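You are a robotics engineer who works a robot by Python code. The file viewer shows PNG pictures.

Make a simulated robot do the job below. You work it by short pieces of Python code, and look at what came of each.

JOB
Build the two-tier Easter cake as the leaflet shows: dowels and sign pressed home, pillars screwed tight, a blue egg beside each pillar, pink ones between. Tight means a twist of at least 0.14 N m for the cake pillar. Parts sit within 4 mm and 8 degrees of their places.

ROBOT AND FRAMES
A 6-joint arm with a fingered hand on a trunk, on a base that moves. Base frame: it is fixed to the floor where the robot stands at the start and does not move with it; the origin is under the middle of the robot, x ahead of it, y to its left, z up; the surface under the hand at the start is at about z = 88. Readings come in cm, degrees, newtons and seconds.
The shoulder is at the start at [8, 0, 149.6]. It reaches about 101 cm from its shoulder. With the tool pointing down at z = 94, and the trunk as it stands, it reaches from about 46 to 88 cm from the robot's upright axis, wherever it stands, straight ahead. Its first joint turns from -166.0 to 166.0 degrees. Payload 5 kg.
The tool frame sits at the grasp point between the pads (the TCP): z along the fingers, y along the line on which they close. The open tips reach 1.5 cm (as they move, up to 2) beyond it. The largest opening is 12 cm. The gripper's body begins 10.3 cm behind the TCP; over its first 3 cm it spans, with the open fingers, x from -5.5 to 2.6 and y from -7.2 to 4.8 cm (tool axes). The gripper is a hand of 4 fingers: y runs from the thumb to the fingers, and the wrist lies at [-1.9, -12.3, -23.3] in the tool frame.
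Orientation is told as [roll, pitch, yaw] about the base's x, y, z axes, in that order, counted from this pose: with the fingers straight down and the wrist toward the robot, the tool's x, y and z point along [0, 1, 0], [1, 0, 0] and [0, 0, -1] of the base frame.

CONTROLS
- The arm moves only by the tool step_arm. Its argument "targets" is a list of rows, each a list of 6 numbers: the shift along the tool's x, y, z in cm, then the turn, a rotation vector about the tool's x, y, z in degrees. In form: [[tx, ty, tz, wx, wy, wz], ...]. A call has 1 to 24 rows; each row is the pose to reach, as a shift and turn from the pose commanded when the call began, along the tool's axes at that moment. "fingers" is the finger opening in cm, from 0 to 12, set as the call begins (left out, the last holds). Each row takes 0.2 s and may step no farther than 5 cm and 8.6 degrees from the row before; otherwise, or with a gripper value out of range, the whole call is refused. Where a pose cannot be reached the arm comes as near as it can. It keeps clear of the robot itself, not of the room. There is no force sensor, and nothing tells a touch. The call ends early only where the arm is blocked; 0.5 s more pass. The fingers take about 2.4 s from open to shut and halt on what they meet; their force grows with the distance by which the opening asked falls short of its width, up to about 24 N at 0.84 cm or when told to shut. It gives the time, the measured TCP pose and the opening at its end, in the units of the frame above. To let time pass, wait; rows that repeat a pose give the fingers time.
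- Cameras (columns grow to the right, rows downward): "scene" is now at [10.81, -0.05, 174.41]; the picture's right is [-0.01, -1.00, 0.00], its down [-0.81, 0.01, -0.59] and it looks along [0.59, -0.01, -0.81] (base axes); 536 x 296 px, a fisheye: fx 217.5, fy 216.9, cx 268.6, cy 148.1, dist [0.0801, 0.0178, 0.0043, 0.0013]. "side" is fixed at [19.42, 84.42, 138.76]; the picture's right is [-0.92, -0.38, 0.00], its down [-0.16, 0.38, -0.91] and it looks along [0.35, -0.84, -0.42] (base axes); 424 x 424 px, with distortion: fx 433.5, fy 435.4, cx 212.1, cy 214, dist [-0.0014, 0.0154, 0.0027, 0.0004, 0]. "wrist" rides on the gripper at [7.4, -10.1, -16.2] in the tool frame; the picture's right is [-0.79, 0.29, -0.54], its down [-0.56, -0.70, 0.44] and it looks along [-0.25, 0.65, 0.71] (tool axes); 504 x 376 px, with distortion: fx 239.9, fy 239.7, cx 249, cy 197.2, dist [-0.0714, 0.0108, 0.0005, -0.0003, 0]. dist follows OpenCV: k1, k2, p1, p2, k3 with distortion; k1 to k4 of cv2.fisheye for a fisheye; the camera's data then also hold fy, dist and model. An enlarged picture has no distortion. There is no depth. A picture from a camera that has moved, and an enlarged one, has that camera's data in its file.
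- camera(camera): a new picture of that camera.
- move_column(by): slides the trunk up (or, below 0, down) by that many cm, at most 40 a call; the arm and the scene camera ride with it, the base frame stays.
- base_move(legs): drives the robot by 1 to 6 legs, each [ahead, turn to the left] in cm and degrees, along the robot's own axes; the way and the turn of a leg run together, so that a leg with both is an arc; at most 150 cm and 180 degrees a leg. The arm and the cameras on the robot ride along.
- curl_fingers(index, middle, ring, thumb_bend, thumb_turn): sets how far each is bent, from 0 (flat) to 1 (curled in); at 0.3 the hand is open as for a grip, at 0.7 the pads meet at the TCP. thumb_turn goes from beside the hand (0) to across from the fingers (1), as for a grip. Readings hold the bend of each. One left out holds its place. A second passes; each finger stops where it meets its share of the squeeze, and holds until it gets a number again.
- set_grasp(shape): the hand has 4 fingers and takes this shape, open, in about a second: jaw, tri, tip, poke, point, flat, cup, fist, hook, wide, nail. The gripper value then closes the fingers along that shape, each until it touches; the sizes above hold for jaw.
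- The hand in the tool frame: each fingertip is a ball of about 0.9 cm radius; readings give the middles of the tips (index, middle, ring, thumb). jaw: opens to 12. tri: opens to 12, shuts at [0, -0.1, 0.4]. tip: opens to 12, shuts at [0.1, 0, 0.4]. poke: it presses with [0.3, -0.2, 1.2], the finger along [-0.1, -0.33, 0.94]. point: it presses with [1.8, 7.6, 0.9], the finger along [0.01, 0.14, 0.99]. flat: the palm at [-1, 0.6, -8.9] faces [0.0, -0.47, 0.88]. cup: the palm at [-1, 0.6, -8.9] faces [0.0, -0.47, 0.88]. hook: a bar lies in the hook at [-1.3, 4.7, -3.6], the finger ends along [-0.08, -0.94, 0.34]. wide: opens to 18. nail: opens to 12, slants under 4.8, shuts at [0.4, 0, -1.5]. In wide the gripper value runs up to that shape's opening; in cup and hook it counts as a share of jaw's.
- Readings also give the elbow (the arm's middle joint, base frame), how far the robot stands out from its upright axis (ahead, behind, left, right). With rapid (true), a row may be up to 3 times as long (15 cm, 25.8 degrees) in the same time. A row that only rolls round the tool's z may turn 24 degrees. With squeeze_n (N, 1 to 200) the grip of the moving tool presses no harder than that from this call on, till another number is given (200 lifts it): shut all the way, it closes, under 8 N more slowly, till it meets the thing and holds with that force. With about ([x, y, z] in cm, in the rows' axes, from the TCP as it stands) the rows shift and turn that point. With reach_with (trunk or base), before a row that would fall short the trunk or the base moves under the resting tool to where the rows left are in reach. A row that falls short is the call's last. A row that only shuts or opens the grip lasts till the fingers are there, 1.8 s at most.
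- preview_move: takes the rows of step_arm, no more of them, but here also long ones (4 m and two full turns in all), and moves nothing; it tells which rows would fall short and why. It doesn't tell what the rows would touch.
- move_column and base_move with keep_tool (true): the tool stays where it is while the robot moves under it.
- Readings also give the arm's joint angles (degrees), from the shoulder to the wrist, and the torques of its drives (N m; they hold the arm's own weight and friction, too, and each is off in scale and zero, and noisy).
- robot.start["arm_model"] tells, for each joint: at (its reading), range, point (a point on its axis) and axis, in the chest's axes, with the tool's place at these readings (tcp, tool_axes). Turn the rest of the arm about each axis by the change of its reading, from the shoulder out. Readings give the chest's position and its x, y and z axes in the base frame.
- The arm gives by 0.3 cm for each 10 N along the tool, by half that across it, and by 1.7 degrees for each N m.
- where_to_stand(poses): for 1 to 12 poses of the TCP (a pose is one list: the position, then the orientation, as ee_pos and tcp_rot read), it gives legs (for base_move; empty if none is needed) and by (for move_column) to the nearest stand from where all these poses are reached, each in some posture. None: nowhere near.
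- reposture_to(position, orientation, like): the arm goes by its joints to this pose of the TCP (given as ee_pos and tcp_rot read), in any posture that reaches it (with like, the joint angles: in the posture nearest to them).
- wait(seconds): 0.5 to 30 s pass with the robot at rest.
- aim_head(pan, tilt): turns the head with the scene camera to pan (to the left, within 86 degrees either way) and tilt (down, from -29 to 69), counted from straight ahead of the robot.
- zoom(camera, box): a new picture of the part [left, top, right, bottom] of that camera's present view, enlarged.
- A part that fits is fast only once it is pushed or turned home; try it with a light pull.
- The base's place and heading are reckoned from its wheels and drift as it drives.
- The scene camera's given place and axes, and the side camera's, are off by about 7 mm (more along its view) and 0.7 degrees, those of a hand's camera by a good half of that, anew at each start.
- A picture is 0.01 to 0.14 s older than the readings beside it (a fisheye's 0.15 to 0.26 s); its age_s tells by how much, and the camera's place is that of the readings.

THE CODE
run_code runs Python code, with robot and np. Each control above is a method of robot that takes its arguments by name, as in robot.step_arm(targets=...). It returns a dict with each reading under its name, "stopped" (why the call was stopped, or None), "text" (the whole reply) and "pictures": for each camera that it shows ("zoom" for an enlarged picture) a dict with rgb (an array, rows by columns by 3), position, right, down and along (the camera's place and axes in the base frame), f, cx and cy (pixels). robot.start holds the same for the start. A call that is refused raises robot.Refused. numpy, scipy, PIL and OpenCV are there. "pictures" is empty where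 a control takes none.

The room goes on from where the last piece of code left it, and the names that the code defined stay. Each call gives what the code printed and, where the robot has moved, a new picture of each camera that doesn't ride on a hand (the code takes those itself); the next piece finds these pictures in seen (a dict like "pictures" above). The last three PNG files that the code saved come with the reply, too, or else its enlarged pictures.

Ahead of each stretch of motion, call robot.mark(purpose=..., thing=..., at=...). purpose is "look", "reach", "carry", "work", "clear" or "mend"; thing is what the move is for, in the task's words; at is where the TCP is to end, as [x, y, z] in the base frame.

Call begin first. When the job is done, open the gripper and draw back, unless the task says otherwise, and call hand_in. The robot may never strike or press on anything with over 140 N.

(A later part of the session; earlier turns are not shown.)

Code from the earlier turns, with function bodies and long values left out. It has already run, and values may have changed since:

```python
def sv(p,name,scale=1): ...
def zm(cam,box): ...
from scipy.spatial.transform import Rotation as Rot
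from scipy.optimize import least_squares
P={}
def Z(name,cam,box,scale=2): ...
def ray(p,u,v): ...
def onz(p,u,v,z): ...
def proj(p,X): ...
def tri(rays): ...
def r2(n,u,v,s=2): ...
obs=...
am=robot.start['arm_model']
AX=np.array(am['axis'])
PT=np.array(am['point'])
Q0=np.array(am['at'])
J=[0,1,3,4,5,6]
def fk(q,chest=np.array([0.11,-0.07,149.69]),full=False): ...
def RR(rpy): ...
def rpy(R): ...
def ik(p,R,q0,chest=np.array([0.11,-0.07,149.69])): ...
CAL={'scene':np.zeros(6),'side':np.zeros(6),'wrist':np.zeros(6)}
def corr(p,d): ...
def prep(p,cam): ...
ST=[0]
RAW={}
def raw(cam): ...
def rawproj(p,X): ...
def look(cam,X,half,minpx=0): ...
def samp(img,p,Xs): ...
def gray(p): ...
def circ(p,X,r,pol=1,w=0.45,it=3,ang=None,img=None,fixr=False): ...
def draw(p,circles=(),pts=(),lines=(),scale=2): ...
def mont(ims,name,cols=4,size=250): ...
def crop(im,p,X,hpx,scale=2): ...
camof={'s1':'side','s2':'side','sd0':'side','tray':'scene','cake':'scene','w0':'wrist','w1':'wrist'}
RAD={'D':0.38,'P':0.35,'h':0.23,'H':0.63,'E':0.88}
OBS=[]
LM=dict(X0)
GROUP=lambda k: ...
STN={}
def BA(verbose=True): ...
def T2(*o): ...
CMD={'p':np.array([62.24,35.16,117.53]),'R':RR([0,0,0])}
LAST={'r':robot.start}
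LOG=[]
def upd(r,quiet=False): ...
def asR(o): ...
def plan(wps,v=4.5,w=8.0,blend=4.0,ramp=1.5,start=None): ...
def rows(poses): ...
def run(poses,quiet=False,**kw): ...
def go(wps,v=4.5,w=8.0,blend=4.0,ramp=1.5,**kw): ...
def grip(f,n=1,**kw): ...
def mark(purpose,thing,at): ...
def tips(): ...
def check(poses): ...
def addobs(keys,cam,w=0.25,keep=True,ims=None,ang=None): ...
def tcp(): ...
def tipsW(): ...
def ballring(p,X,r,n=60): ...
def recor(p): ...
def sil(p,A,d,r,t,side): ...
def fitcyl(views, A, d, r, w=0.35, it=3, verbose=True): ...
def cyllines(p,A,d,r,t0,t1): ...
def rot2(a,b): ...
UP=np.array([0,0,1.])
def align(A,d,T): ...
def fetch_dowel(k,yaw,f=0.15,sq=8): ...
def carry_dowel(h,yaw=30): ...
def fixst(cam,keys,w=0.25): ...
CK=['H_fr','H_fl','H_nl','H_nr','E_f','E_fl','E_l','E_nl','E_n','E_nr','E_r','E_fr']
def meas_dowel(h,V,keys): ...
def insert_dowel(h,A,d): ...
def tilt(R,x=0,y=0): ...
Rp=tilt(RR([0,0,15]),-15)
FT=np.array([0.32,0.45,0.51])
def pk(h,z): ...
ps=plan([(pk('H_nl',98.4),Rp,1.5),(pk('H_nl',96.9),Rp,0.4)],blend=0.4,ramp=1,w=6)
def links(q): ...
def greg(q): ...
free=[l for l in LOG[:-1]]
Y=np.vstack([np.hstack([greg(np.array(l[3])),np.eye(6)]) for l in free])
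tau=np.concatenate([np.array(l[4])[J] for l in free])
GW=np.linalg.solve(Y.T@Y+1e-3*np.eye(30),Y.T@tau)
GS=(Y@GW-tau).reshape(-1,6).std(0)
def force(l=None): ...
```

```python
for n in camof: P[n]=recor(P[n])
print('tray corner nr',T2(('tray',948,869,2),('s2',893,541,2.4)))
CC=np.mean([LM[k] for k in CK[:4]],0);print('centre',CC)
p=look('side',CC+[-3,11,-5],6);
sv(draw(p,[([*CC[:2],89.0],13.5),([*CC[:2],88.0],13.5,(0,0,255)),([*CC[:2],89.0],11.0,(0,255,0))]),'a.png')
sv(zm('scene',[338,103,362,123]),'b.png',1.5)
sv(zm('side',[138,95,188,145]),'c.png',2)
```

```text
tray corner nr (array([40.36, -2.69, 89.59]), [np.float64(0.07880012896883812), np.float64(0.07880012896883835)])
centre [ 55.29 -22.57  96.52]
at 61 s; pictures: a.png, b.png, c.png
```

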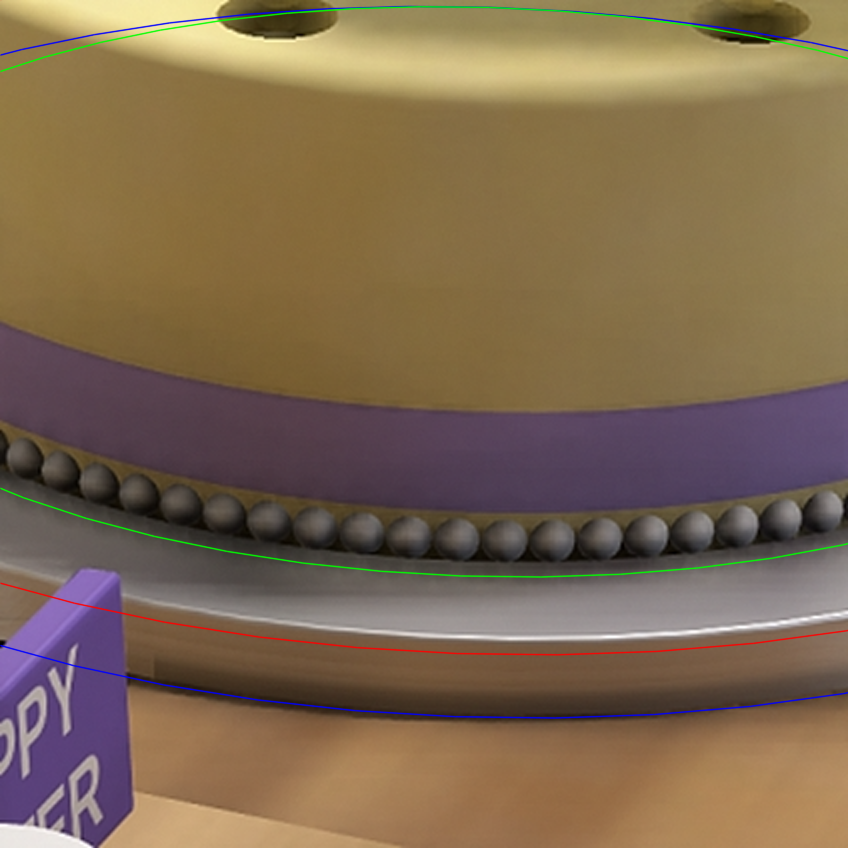

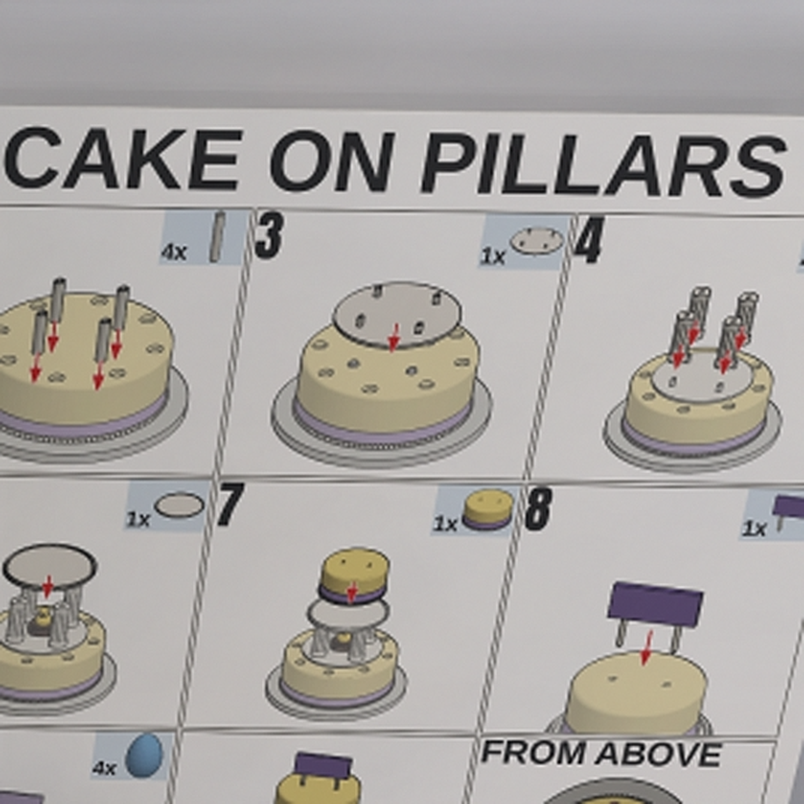

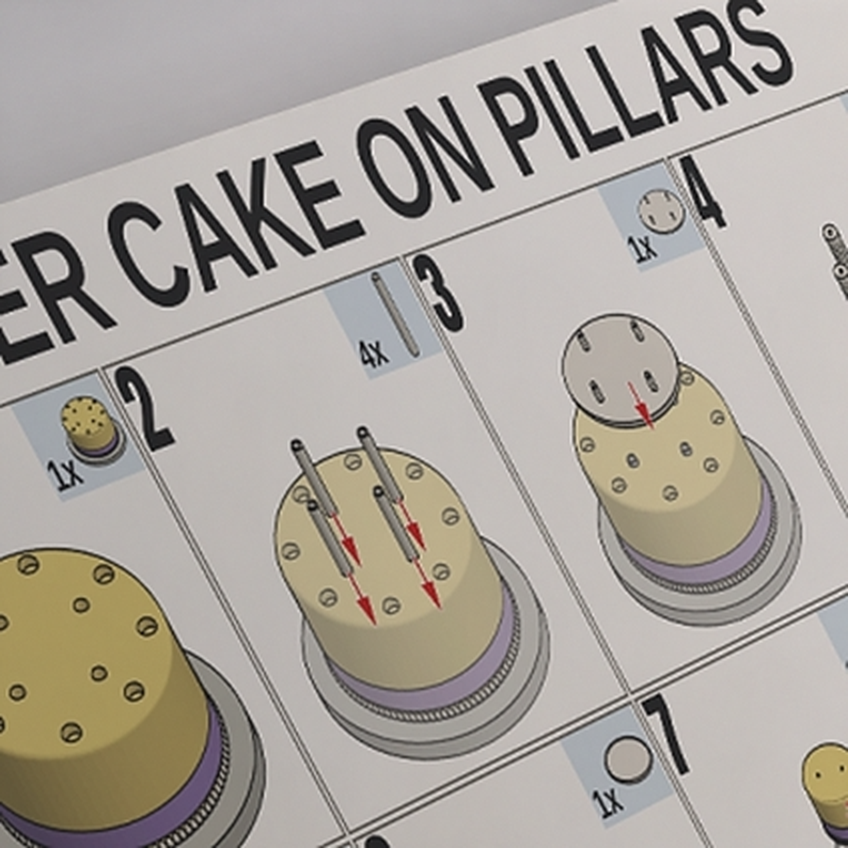

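```python
sv(raw('wrist'),'w.png',1.5)
p=zm('side',[165,110,189,134]);sv(p,'c.png',2);print(p['f'])
```

```text
6856.8
at 61 s; pictures: w.png, c.png
```

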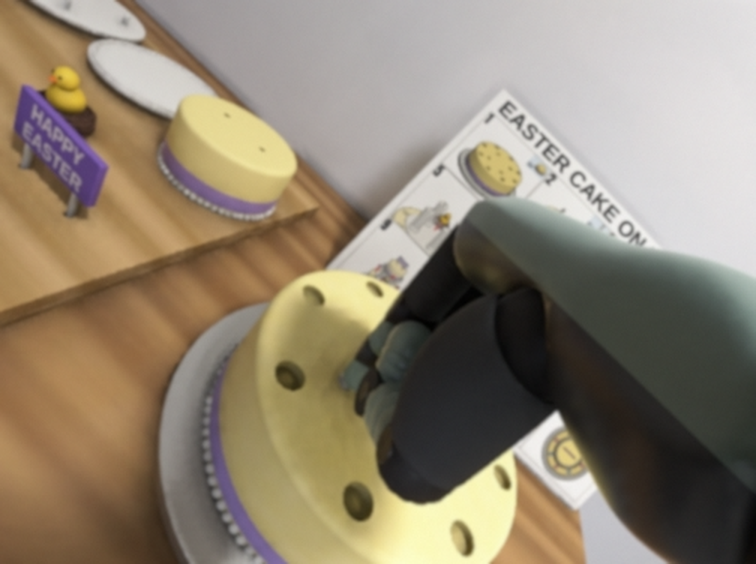

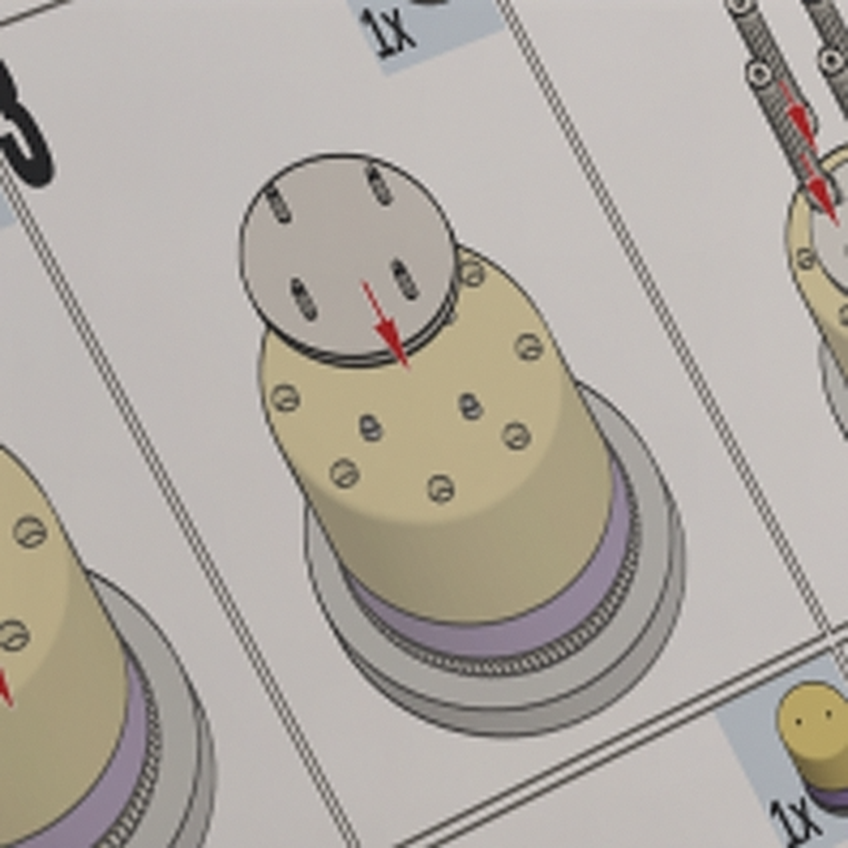

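```python
def dowel_top(h,ims=None):
    p=recor(look('side',LM[h],2,32));G=LM[h]+[0,0,0.28]
    X,r,e=circ(p,G,0.38,w=0.15)
    o,dv=ray(p,*proj(p,X));t=(LM[h][:2]-o[:2])@dv[:2]/(dv[:2]@dv[:2]);Y=o+dv*t
    if ims is not None: ims.append(crop(draw(p,[(X,r)]),p,X,p['f']*1.2/np.linalg.norm(X-p['position'])))
    print(h,'top rel hole',(Y-LM[h]).round(3),round(r,3),round(e,3))
ims=[]
for h in ['H_nr','H_fr','H_fl']: dowel_top(h,ims)
FT=np.array([0.36,0.25,0.45])
mark('reach','dowel',pk('H_nr',98))
go([(pk('H_nl',99.6),Rp,1.5),(pk('H_nr',99.6),Rp,3),(pk('H_nr',98.4),Rp,1.2)],blend=1.2)
dowel_top('H_nl',ims);print(tips()[0])
mont(ims,'m.png',4,200)
```

```text
H_nr top rel hole [-0.01 -0.    0.25] 0.36 0.01
H_fr top rel hole [-0.   -0.    0.28] 0.37 0.01
H_fl top rel hole [0.02 0.01 0.26] 0.369 0.008
t 62.5 ee [51.32, -26.62, 98.69] [-0.1, -15.0, 15.0] d [-0.03 -0.15 -0.08] [-0.09 -0.03 -0.03] w 0.0 
H_nl top rel hole [-0.02 -0.01  0.3 ] 0.36 0.011
[ 0.42 -0.07  0.4 ]
at 62 s; pictures: scene, side, m.png
```

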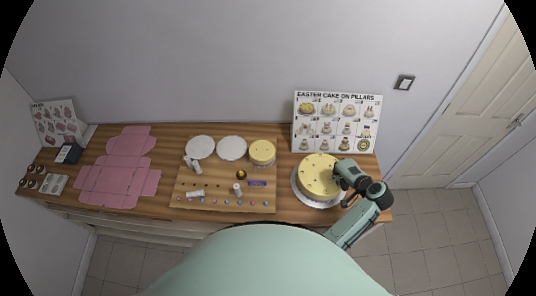

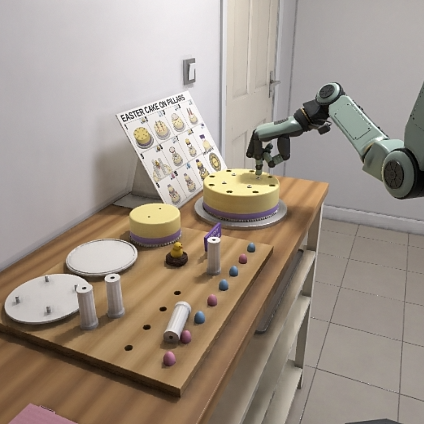

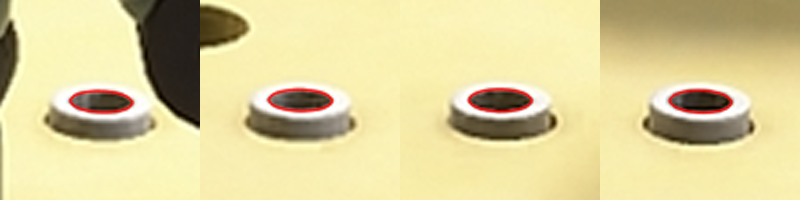

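```python
FT=np.array([0.42,-0.05,0.4])
def press_dowel(h,pre=()):
    mark('work','dowel',pk(h,97.7))
    ps=plan(list(pre)+[(pk(h,98.1),Rp,1.2),(pk(h,96.35),Rp,0.5)],blend=0.8,ramp=1)
    run(ps);print(h,tipsW()[0]-LM[h],force()[0])
    ims.append(look('side',LM[h]+[0,0,0.8],2)['rgb'])
ims=[]
press_dowel('H_nr')
press_dowel('H_fr',[(pk('H_nr',99.4),Rp,1.5),(pk('H_fr',99.4),Rp,3)])
press_dowel('H_fl',[(pk('H_fr',99.4),Rp,1.5),(pk('H_fl',99.4),Rp,3)])
for h in ['H_nr','H_nl']: dowel_top(h,ims)
mont(ims,'m.png',5,200)
```

```text
t 63.6 ee [51.73, -26.61, 97.81] [-0.4, -15.5, 15.1] d [ 0.08 -0.16  1.06] [-0.24 -0.58 -0.01] w 0.0 
H_nr [ 0.11 -0.17  1.  ] [-2.67 -1.04 16.63]
t 66.4 ee [58.89, -26.83, 98.04] [-0.4, -15.9, 15.2] d [ 0.02 -0.21  1.29] [-0.14 -0.97  0.09] w 0.0 
H_fr [ 0.16 -0.15  1.11] [-1.79  0.17 20.76]
t 68.6 ee [59.1, -19.26, 98.0] [-0.1, -15.8, 15.1] d [0.06 0.14 1.25] [ 0.11 -0.8   0.07] w 0.0 
H_fl [0.12 0.17 1.08] [-3.78  0.21 21.76]
H_nr top rel hole [0.19 0.06 0.34] 0.363 0.012
H_nl top rel hole [0.09 0.03 0.33] 0.361 0.014
at 69 s; pictures: scene, side, m.png
```

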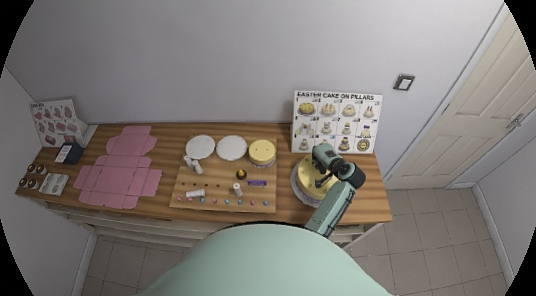

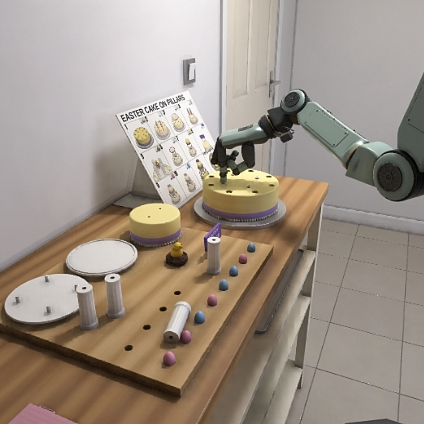

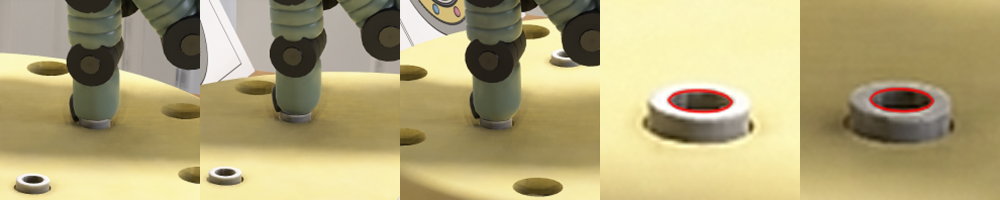

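```python
ims=[]
addobs(['E_fl','E_l','E_nl','E_n','E_nr','E_r','E_fr'],'side',keep=False,ims=ims,w=0.35)
addobs(['E_fl','E_l','E_nl','E_n','P1','P4','h1'],'scene',keep=False,ims=ims,w=0.35)
addobs(['P4','h1'],'side',keep=False,ims=ims)
mont(ims,'m.png',8,120);print(LAST['r']['robot x, y, heading'])
```

```text
E_fl side d [0.1  0.08] 0.851 0.013 
E_l side d [0.08 0.  ] 0.864 0.006 
E_nl side d [ 0.11 -0.09] 0.858 0.007 
E_n side d [ 0.18 -0.12] 0.855 0.006 
E_nr side d [ 0.27 -0.08] 0.856 0.008 
E_r side d [ 0.3 -0. ] 0.859 0.008 
E_fr side d [0.25 0.08] 0.847 0.009 
E_fl scene d [0.08 0.12] 0.865 0.006 
E_l scene d [0.03 0.04] 0.868 0.007 
E_nl scene d [ 0.07 -0.06] 0.865 0.007 
E_n scene d [ 0.17 -0.08] 0.869 0.007 
P1 scene d [-0.08  0.  ] 0.374 0.012 
P4 scene d [-0.01  0.07] 0.375 0.007 
h1 scene d [-0.03  0.04] 0.294 0.007 
P4 side d [ 0.01 -0.  ] 0.379 0.004 
h1 side d [-0.    0.01] 0.297 0.009 
[0.2, 0.44, 0.1]
at 69 s; pictures: m.png
```

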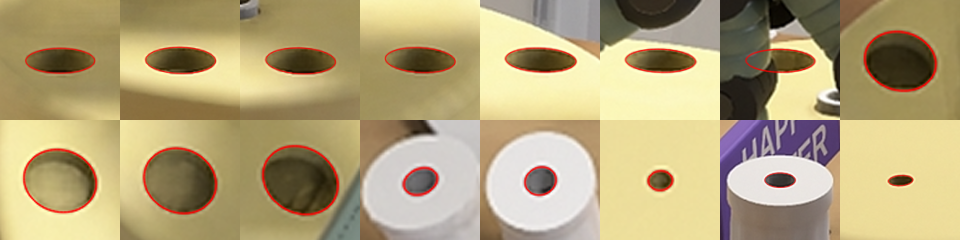

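```python
for o in OBS:
    if o['k'][0] in 'HE' and '_old' not in o['k']: LM[o['k']+'_old']=LM[o['k']].copy(); o['k']+='_old'
CL={k:LM[k]-CC for k in CK}; CAKE=np.array([CC[0],CC[1],0.]); ZC=CC[2]
print({k:v.round(2).tolist() for k,v in CL.items()})
def Rz(a): return Rot.from_euler('z',a,degrees=True).as_matrix()
def setcake(c):
    global CAKE,CC
    CAKE=np.array(c[:3]);CC=np.array([c[0],c[1],ZC])
    for k in CK: LM[k]=CC+Rz(c[2])@CL[k]
EK=CK[4:]
def track_cake(keys=EK,cams=('side','scene'),w=0.3):
    O=[]
    for cam in cams:
        for k in keys:
            p=look(cam,LM[k],2,minpx={'scene':40,'side':32,'wrist':30}[cam])
            if p is None: continue
            p=recor(p);uv=proj(p,LM[k])
            if not(30<uv[0]<p['rgb'].shape[1]-30 and 30<uv[1]<p['rgb'].shape[0]-30): continue
            X,r,e=circ(p,LM[k],RAD[k[0]],w=w)
            if e<0.013 and abs(r-RAD[k[0]])<0.025: O.append((k,p,proj(p,X)))
    def f(x):
        r=[x[3:]/np.array([.05,.05,.05,.05,.05,.05,.07,.07,.07,.08,.08,.08])]
        for k,p,uv in O:
            dd={'side':0,'scene':x[3:9],'wrist':x[9:15]}[p['cam']]
            q=corr(p,CAL[p['cam']]+dd)
            r.append((proj(q,np.array([x[0],x[1],ZC])+Rz(x[2])@CL[k])-uv)/p['f']*np.linalg.norm(LM[k]-p['position'])/0.01)
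        return np.concatenate(r)
    s=least_squares(f,np.r_[CAKE,np.zeros(12)],loss='soft_l1')
    for cam,dd in (('scene',s.x[3:9]),('wrist',s.x[9:15])):
        if cam in cams: STN[(cam,ST[0])]=dd
    print('cake',s.x[:3],'change',s.x[:3]-CAKE,'n',{c:sum(o[1]['cam']==c for o in O) for c in cams},'maxres',(np.abs(s.fun[12:]).max()*0.01).round(3));setcake(s.x)
track_cake(w=0.4)
for k in ['S_fl','S_fr','S_nl','S_nr']:
    X,e=T2(*obs[k]);LM[k]=X;print(k,X,np.round(e,2))
SC=np.mean([LM[k] for k in ['S_fl','S_fr','S_nl','S_nr']],0)
pa=recor(look('scene',SC,9));pb=recor(look('side',SC-[0,0,1],9))
for z in (90.8,91.0,91.2):
    print(z,circ(pa,[*SC[:2],z],7.0,pol=-1,w=0.7,ang=np.arange(-100,120,3.)),circ(pb,[*SC[:2],z],7.0,pol=-1,w=0.7,ang=np.r_[np.arange(-50,80,3.)]))
U0=np.array([72.8,19,91.2]);pc=recor(look('scene',U0,9));pd=recor(look('side',U0,9))
sv(draw(pb,[([*SC[:2],91.0],7.0)],pts=[LM[k] for k in ['S_fl','S_fr','S_nl','S_nr']],scale=2.4),'a.png');sv(draw(pd,[(U0,7.0)],scale=2.4),'b.png');sv(draw(pc,[(U0,7.0)],scale=1.5),'c.png')
```

```text
{'H_fr': [3.52, -3.69, -0.0], 'H_fl': [3.69, 3.52, 0.0], 'H_nl': [-3.52, 3.69, -0.0], 'H_nr': [-3.69, -3.52, -0.0], 'E_f': [8.8, -0.21, -0.0], 'E_fl': [6.36, 6.07, -0.0], 'E_l': [0.2, 8.79, -0.01], 'E_nl': [-6.08, 6.36, -0.01], 'E_n': [-8.81, 0.21, -0.0], 'E_nr': [-6.38, -6.08, -0.01], 'E_r': [-0.2, -8.81, -0.0], 'E_fr': [6.07, -6.38, -0.01]}
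cake [ 55.48 -22.57   0.72] change [ 0.19 -0.    0.72] n {'side': 7, 'scene': 4} maxres 0.014
S_fl [76.86 37.64 92.18] [0.08 0.13 0.08]
S_fr [76.68 30.46 92.23] [0.06 0.08 0.05]
S_nl [69.6  37.92 92.27] [0.02 0.08 0.06]
S_nr [69.44 30.72 92.2 ] [0.05 0.07 0.04]
90.8 (array([73.29, 34.21, 90.8 ]), np.float64(7.50137833400923), np.float64(0.010813643727870373)) (array([73.41, 33.99, 90.8 ]), np.float64(7.487483899712821), np.float64(0.008214165739504295))
91.0 (array([73.14, 34.12, 91.  ]), np.float64(7.484731518468506), np.float64(0.010196175955602974)) (array([73.18, 34.2 , 91.  ]), np.float64(7.455739966618602), np.float64(0.010311863625436027))
91.2 (array([72.99, 34.04, 91.2 ]), np.float64(7.465293645050358), np.float64(0.010418299461159606)) (array([72.95, 34.41, 91.2 ]), np.float64(7.430057601468622), np.float64(0.008314266045439807))
at 69 s; pictures: a.png, b.png, c.png
```

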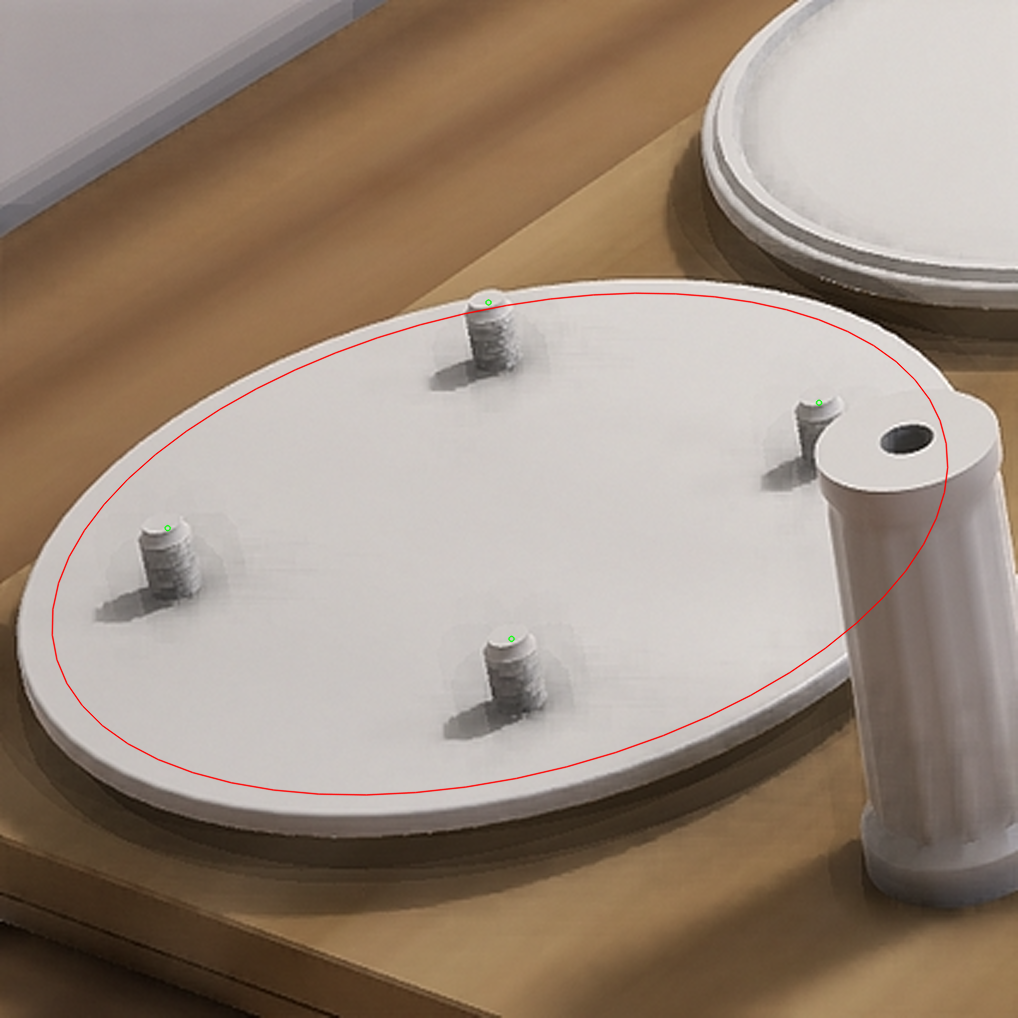

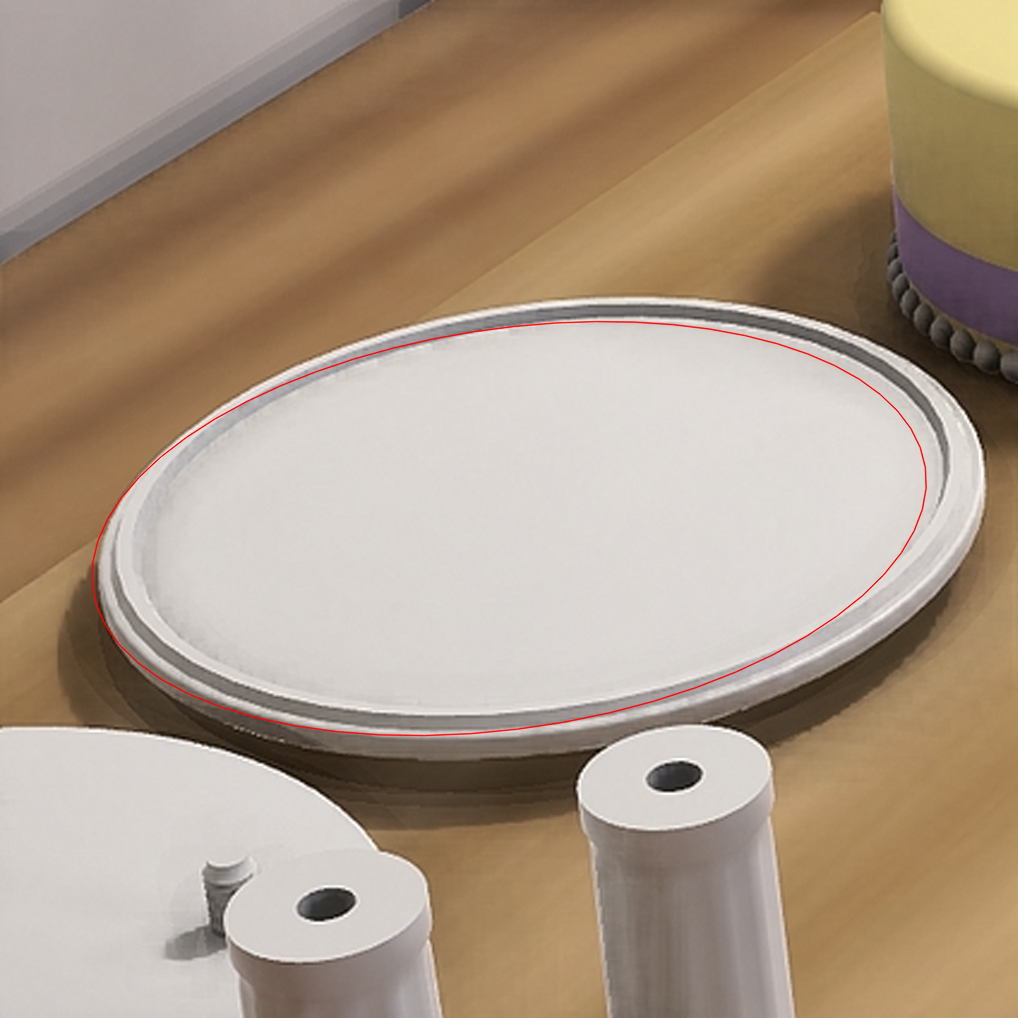

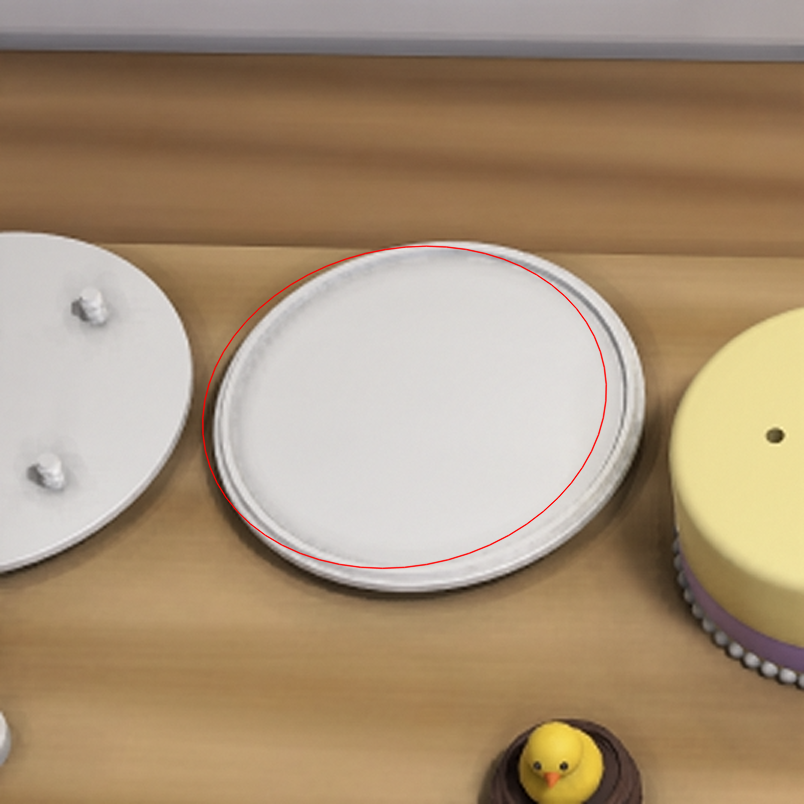

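```python
PL=np.array([73.17,34.18,90.8])
Rw=RR([0,0,42]);mark('reach','lower plate',PL)
c=CMD['p'].copy()
ps=plan([(c+[0,0,3],None,1.5),(c+[0,0,8],None,3),(np.r_[PL[:2]-[2,6],105],Rw,4.8),(np.r_[PL[:2],101],Rw,3)],blend=4);check(ps);check([(PL-[0,0,2],Rw)])
print(robot.preview_move(targets=rows([(np.r_[PL[:2],101],Rw),(PL-[0,0,2],Rw)]))['text'])
run(ps)
r=upd(robot.set_grasp(shape='wide'));print(tips(),r['bend'])
sv(look('side',CMD['p']+[0,0,2],14),'a.png',2)
ims=[];track_cake()
for h in CK[:4]: dowel_top(h,ims)
mont(ims,'m.png',4,200)
```

```text
rows 18 ikerr 0.0 margin [127.  74.  36. 124.  31. 121.] end [-23.  39.  64.  12. -68. -20.]
rows 1 ikerr 0.0 margin [141.  83.  37. 148.  69. 145.] end [-23.  41.  39.  16. -46. -27.]
every row is in reach
fingertips at the last pose, as now bent (base frame): [[72.9, 34.4, 88.5], [73.7, 33.0, 94.4], [74.8, 31.1, 95.4], [72.4, 34.4, 93.7]]
t 72.7 ee [72.97, 34.24, 101.11] [0.0, 0.0, 42.1] d [-0.2   0.06  0.11] [0.  0.  0.1] w 0.0 
t 73.6 ee [73.16, 34.23, 100.98] [0.0, -0.1, 42.0] d [-0.01  0.05 -0.02] [ 0.07 -0.07 -0.  ] w 17.17 
[[ 0.72  9.5  -1.7 ]
 [-1.39  9.59 -1.7 ]
 [-3.58  9.38 -1.89]
 [ 0.06 -9.72 -1.48]] [0.16, 0.17, 0.16, 0.03, 1.0]
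cake [ 55.48 -22.57   0.75] change [ 0.   -0.    0.03] n {'side': 8, 'scene': 8} maxres 0.023
H_fr top rel hole [-0.02 -0.01  0.3 ] 0.36 0.013
H_fl top rel hole [-0.02 -0.01  0.29] 0.359 0.009
H_nl top rel hole [-0.01 -0.    0.3 ] 0.368 0.008
H_nr top rel hole [-0.02 -0.01  0.29] 0.364 0.011
at 74 s; pictures: scene, side, a.png, m.png
```

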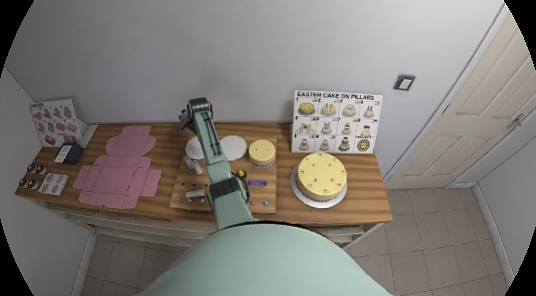

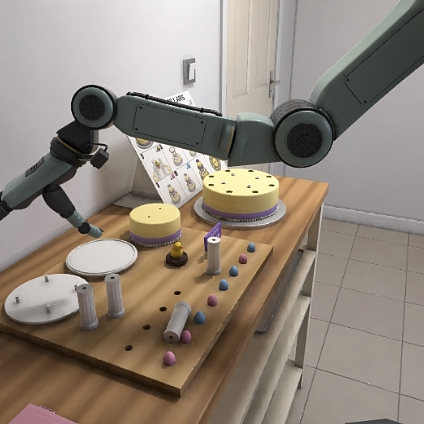

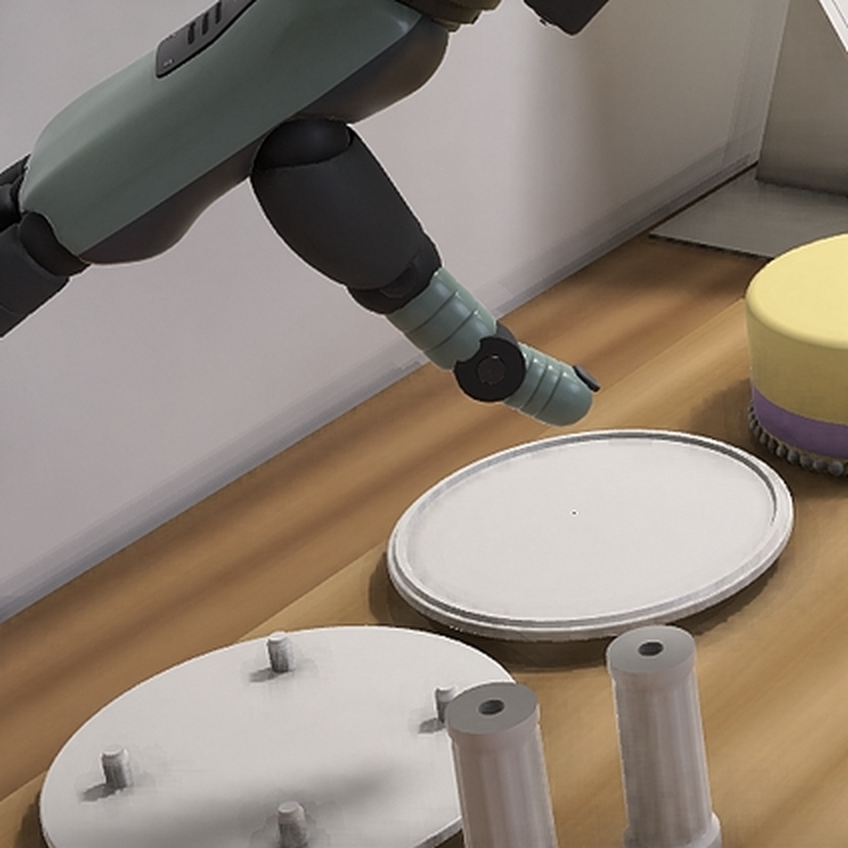

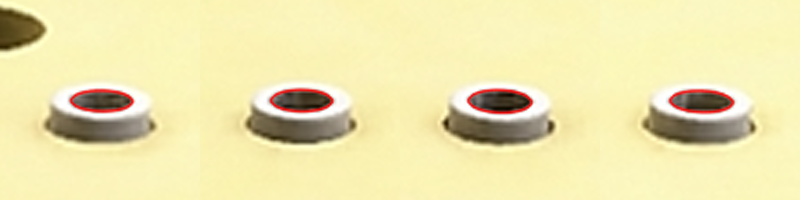

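```python
p,R=tcp()
pa=look('wrist',p+R@[0,5,-3],8);pb=look('scene',p+R@[0,5,-3],8);pc=look('side',p+R@[0,-7,-4],6)
def grid(pic,x=0,ys=range(-12,13,2),zs=range(-10,3,2)):
    p,R=tcp();return [[p+R@[x,y,zs[0]],p+R@[x,y,zs[-1]]] for y in ys]+[[p+R@[x,ys[0],z],p+R@[x,ys[-1],z]] for z in zs]
sv(draw(pa,lines=[ballring(pa,t,0.9) for t in tipsW()]),'a.png');sv(draw(pb,lines=[ballring(pb,t,0.9) for t in tipsW()],scale=1.6),'b.png');sv(draw(pc,lines=grid(pc)+[ballring(pc,tipsW()[3],0.9)]),'c.png')
```

```text
at 74 s; pictures: a.png, b.png, c.png
```

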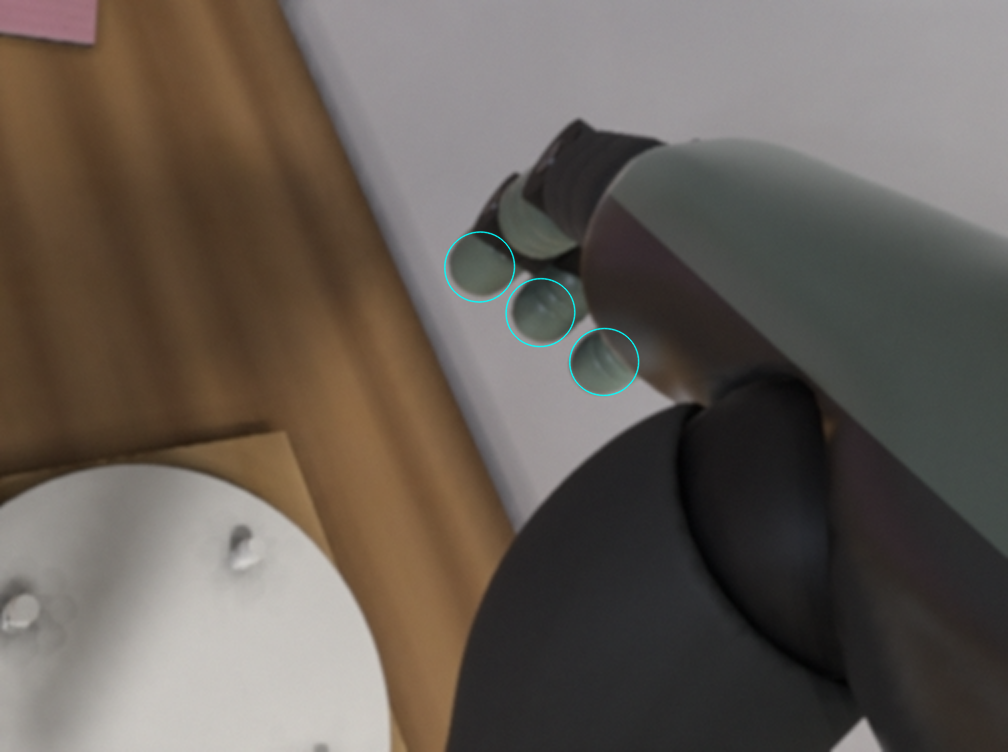

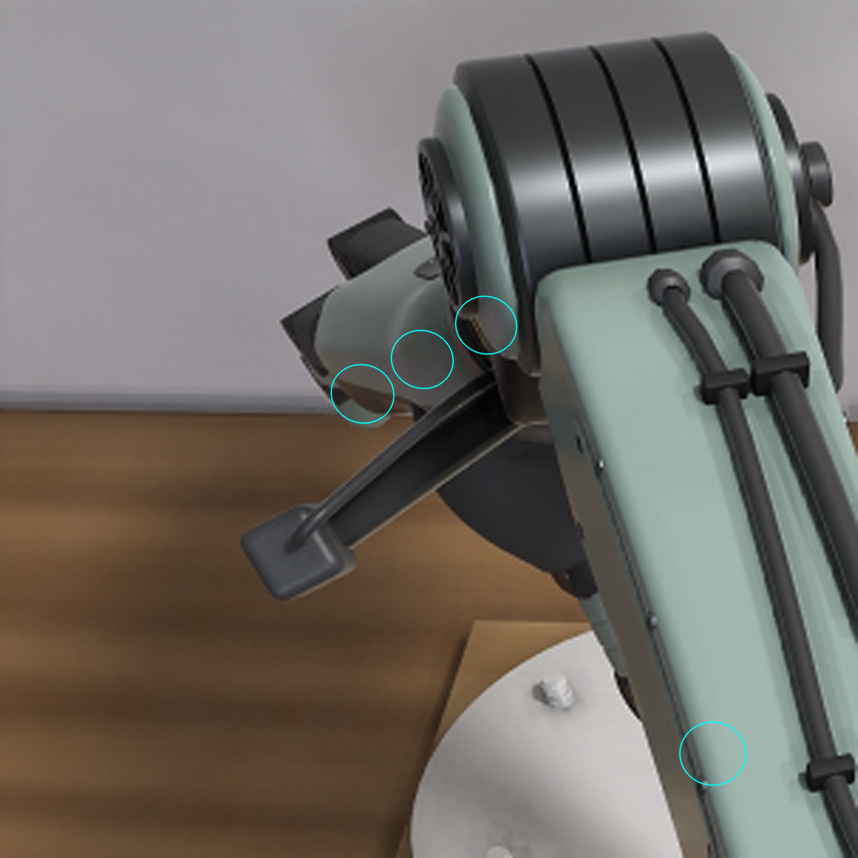

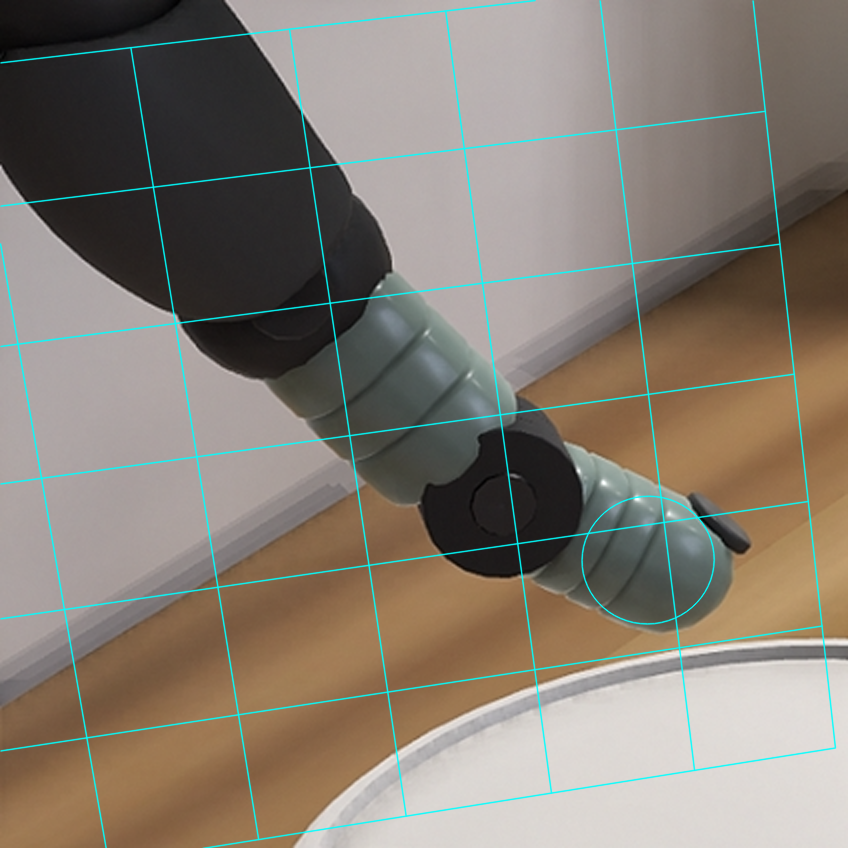

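```python
def ontool(pic,u,v,x,s=2,pose=None):
    p,R=pose or tcp();o,d=ray(pic,(u+.5)/s-.5,(v+.5)/s-.5);o=R.T@(o-p);d=R.T@d
    return o+d*(x-o[0])/d[0]
for x in (1.6,1.9,2.2): print(x,'PIP',ontool(pa,548,165,x),'DIP',ontool(pa,492,207,x))
for x in (1.0,1.3,1.6): print(x,'IP',ontool(pc,503,505,x),'MCP',ontool(pc,288,315,x+0.3))
pose0=(np.array(robot.start['ee_pos']),RR([0,0,0]))
# start picture of the open hand: side zoom of box [10,0,210,200], same intrinsics now
ps0=prep(zm('side',[10,0,210,200]),'side')
for x in (1.8,): print('open: PIP',ontool(ps0,97,597,x,pose=pose0),'DIP',ontool(ps0,93,675,x,pose=pose0),'tip',ontool(ps0,107,707,0.77,pose=pose0),'MCP',ontool(ps0,115,440,1.0,pose=pose0))
for x in (1.2,): print('open: IP',ontool(ps0,395,688,x,pose=pose0),'MCP',ontool(ps0,343,573,x+.3,pose=pose0),'tip',ontool(ps0,447,747,0,pose=pose0),'CMC',ontool(ps0,290,395,0.5,pose=pose0))
sv(look('side',[47,31,91],7),'c.png',1.5)
```

```text
1.6 PIP [ 1.6   9.14 -5.38] DIP [ 1.6   9.73 -3.2 ]
1.9 PIP [ 1.9   8.11 -5.97] DIP [ 1.9   8.67 -3.9 ]
2.2 PIP [ 2.2   7.08 -6.55] DIP [ 2.2   7.61 -4.6 ]
1.0 IP [ 1.   -7.86 -3.1 ] MCP [ 1.3  -5.46 -6.46]
1.3 IP [ 1.3  -7.85 -3.24] MCP [ 1.6  -5.46 -6.59]
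1.6 IP [ 1.6  -7.85 -3.38] MCP [ 1.9  -5.47 -6.72]
open: PIP [ 1.8   5.33 -4.06] DIP [ 1.8   6.15 -1.16] tip [0.77 6.83 0.43] MCP [ 1.    4.14 -9.33]
open: IP [ 1.2  -6.25 -2.07] MCP [ 1.5  -4.94 -5.86] tip [ 0.   -7.21  0.26] CMC [  0.5   -2.91 -11.17]
at 74 s; pictures: c.png
```

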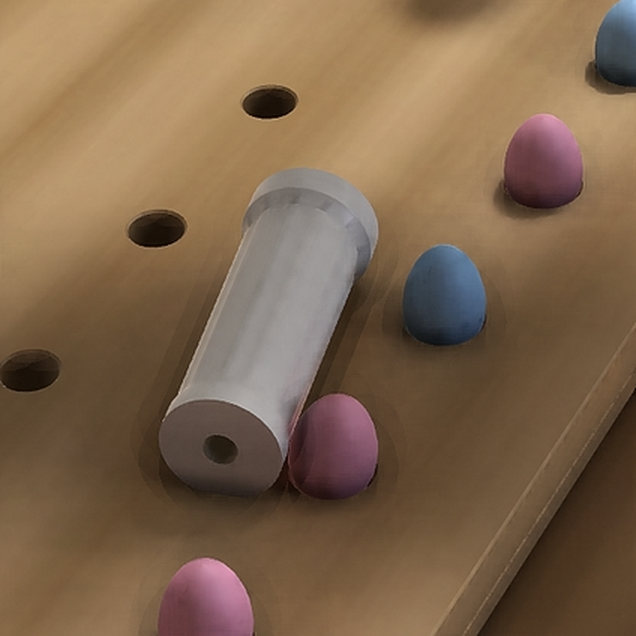

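```python
g=PL-Rw@np.array([-0.25,0.2,0]);g[2]=91.6
ps=plan([(g+[0,0,3],Rw,3),(g,Rw,1.5)],blend=1);run(ps,fingers=16.4);print(tips(),LAST['r']['bend']);print(tipsW()-PL)
p,R=tcp()
sv(draw(pc:=look('side',p+R@[0,-8,-1],4),[(PL+[0,0,.2],7.5)],lines=[ballring(pc,tipsW()[3],0.9)]),'c.png')
sv(draw(pa:=look('wrist',p+R@[0,7,-1],6),[(PL+[0,0,.2],7.5)],lines=[ballring(pa,t,0.9) for t in tipsW()],scale=1.6),'a.png')
```

```text
t 75.4 ee [72.87, 34.18, 91.66] [0.0, -0.1, 42.0] d [ 0.02 -0.05  0.06] [ 0.07 -0.07 -0.  ] w 16.71 
[[ 0.73  9.08 -1.24]
 [-1.44  9.24 -1.12]
 [-3.61  9.26 -1.41]
 [ 0.05 -8.99 -1.01]] [0.2, 0.2, 0.18, 0.0, 1.0]
[[ 5.96  6.62  2.12]
 [ 7.53  5.11  2.  ]
 [ 9.    3.51  2.29]
 [-7.02 -5.98  1.85]]
at 75 s; pictures: scene, side, c.png, a.png
```

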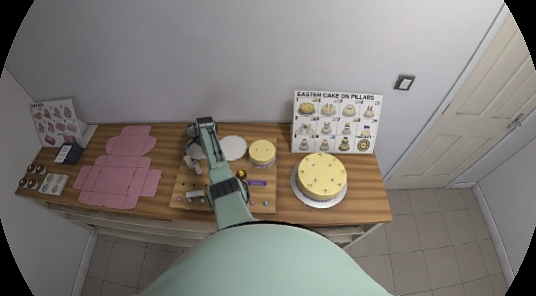

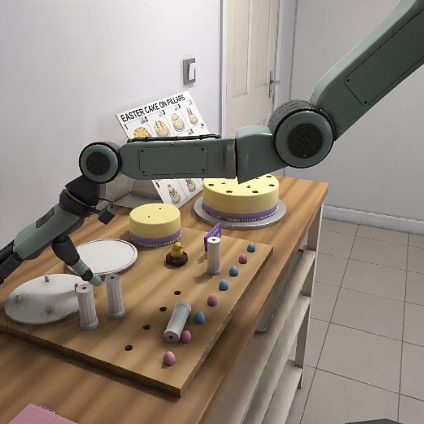

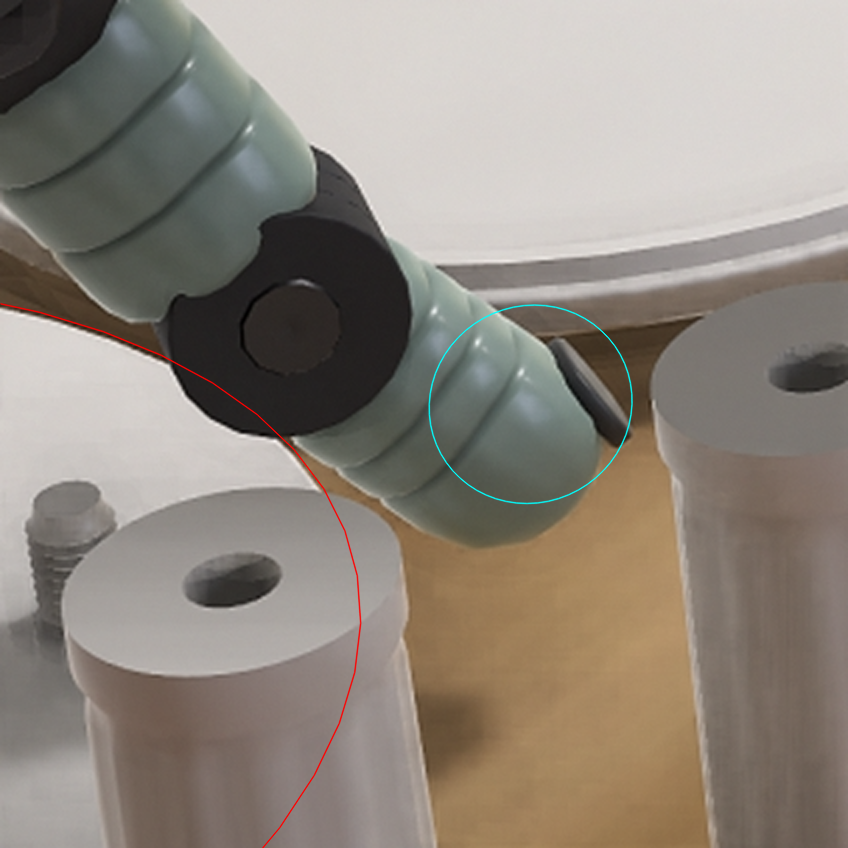

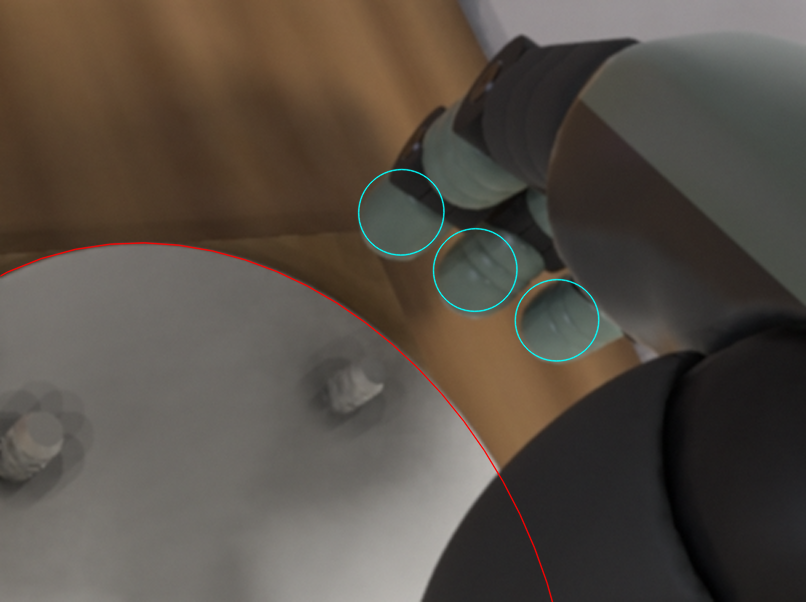

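```python
RAW.clear();pc=look('side',p+R@[0,-8,-1],4)
sv(draw(pc,lines=grid(pc,ys=range(-11,-4),zs=range(-5,2))+[ballring(pc,tipsW()[3],0.9)],scale=1.6),'c.png')
print(ontool(pc,492,440,0),ontool(pc,290,327,1.2))
```

```text
[ 0.   -8.61 -0.66] [ 1.2  -6.98 -2.97]
at 75 s; pictures: c.png
```

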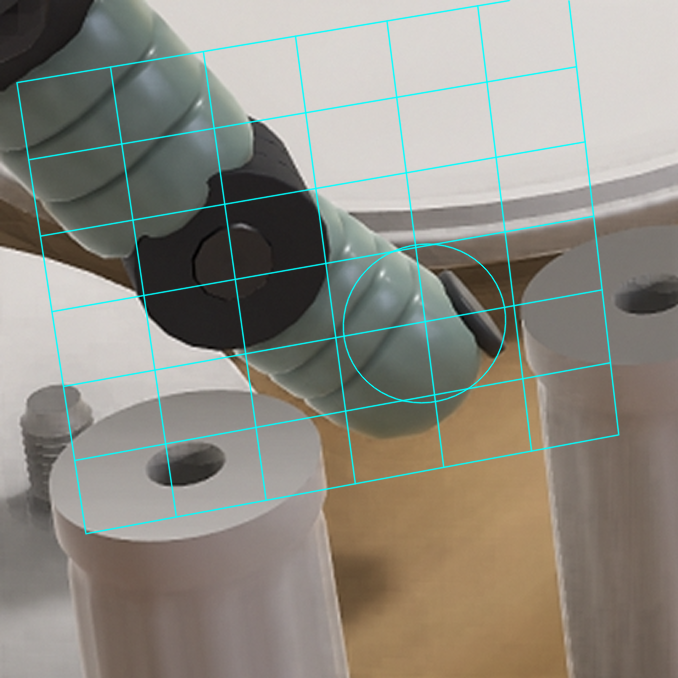

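```python
Rw2=tilt(Rw,1.5);g=PL-Rw@np.array([-0.25,0.45,0]);g[2]=90.05
go([(g,Rw2,0.8)],ramp=1);print(tips(),force()[0])
r=grip(13.5,squeeze_n=8);print(tips(),r['bend'],force()[0]);print(tipsW()-PL)
p,R=tcp()
sv(draw(pc:=look('side',PL+[0,0,1],10),[(PL+[0,0,.2],7.5)],lines=[ballring(pc,tipsW()[3],0.9)]),'c.png')
sv(draw(pa:=look('wrist',p+R@[0,7,-1],6),[(PL+[0,0,.2],7.5)],lines=[ballring(pa,t,0.9) for t in tipsW()],scale=1.6),'a.png')
```

```text
t 76.3 ee [72.74, 34.01, 90.06] [0.0, 1.0, 42.0] d [ 0.07 -0.05  0.01] [ 0.33 -0.37  0.  ] w 16.36 
[[ 0.76  9.07 -1.1 ]
 [-1.39  9.1  -1.1 ]
 [-3.61  9.26 -1.41]
 [-0.01 -9.36 -1.09]] [-0.45 -1.08  1.57]
t 77.4 ee [72.82, 34.16, 90.48] [-0.2, 0.7, 42.1] d [0.15 0.1  0.43] [ 0.39 -0.73  0.1 ] w 14.73 
[[ 0.84  7.84 -0.33]
 [-1.4   8.35 -0.43]
 [-3.44  7.61 -0.34]
 [ 0.01 -8.62 -0.7 ]] [0.27, 0.24, 0.26, 0.0, 1.0] [2.9  2.12 4.76]
[[ 4.91  5.86 -0.09]
 [ 6.79  4.54  0.01]
 [ 7.6   2.53 -0.06]
 [-6.75 -5.78  0.49]]
at 77 s; pictures: scene, side, c.png, a.png
```

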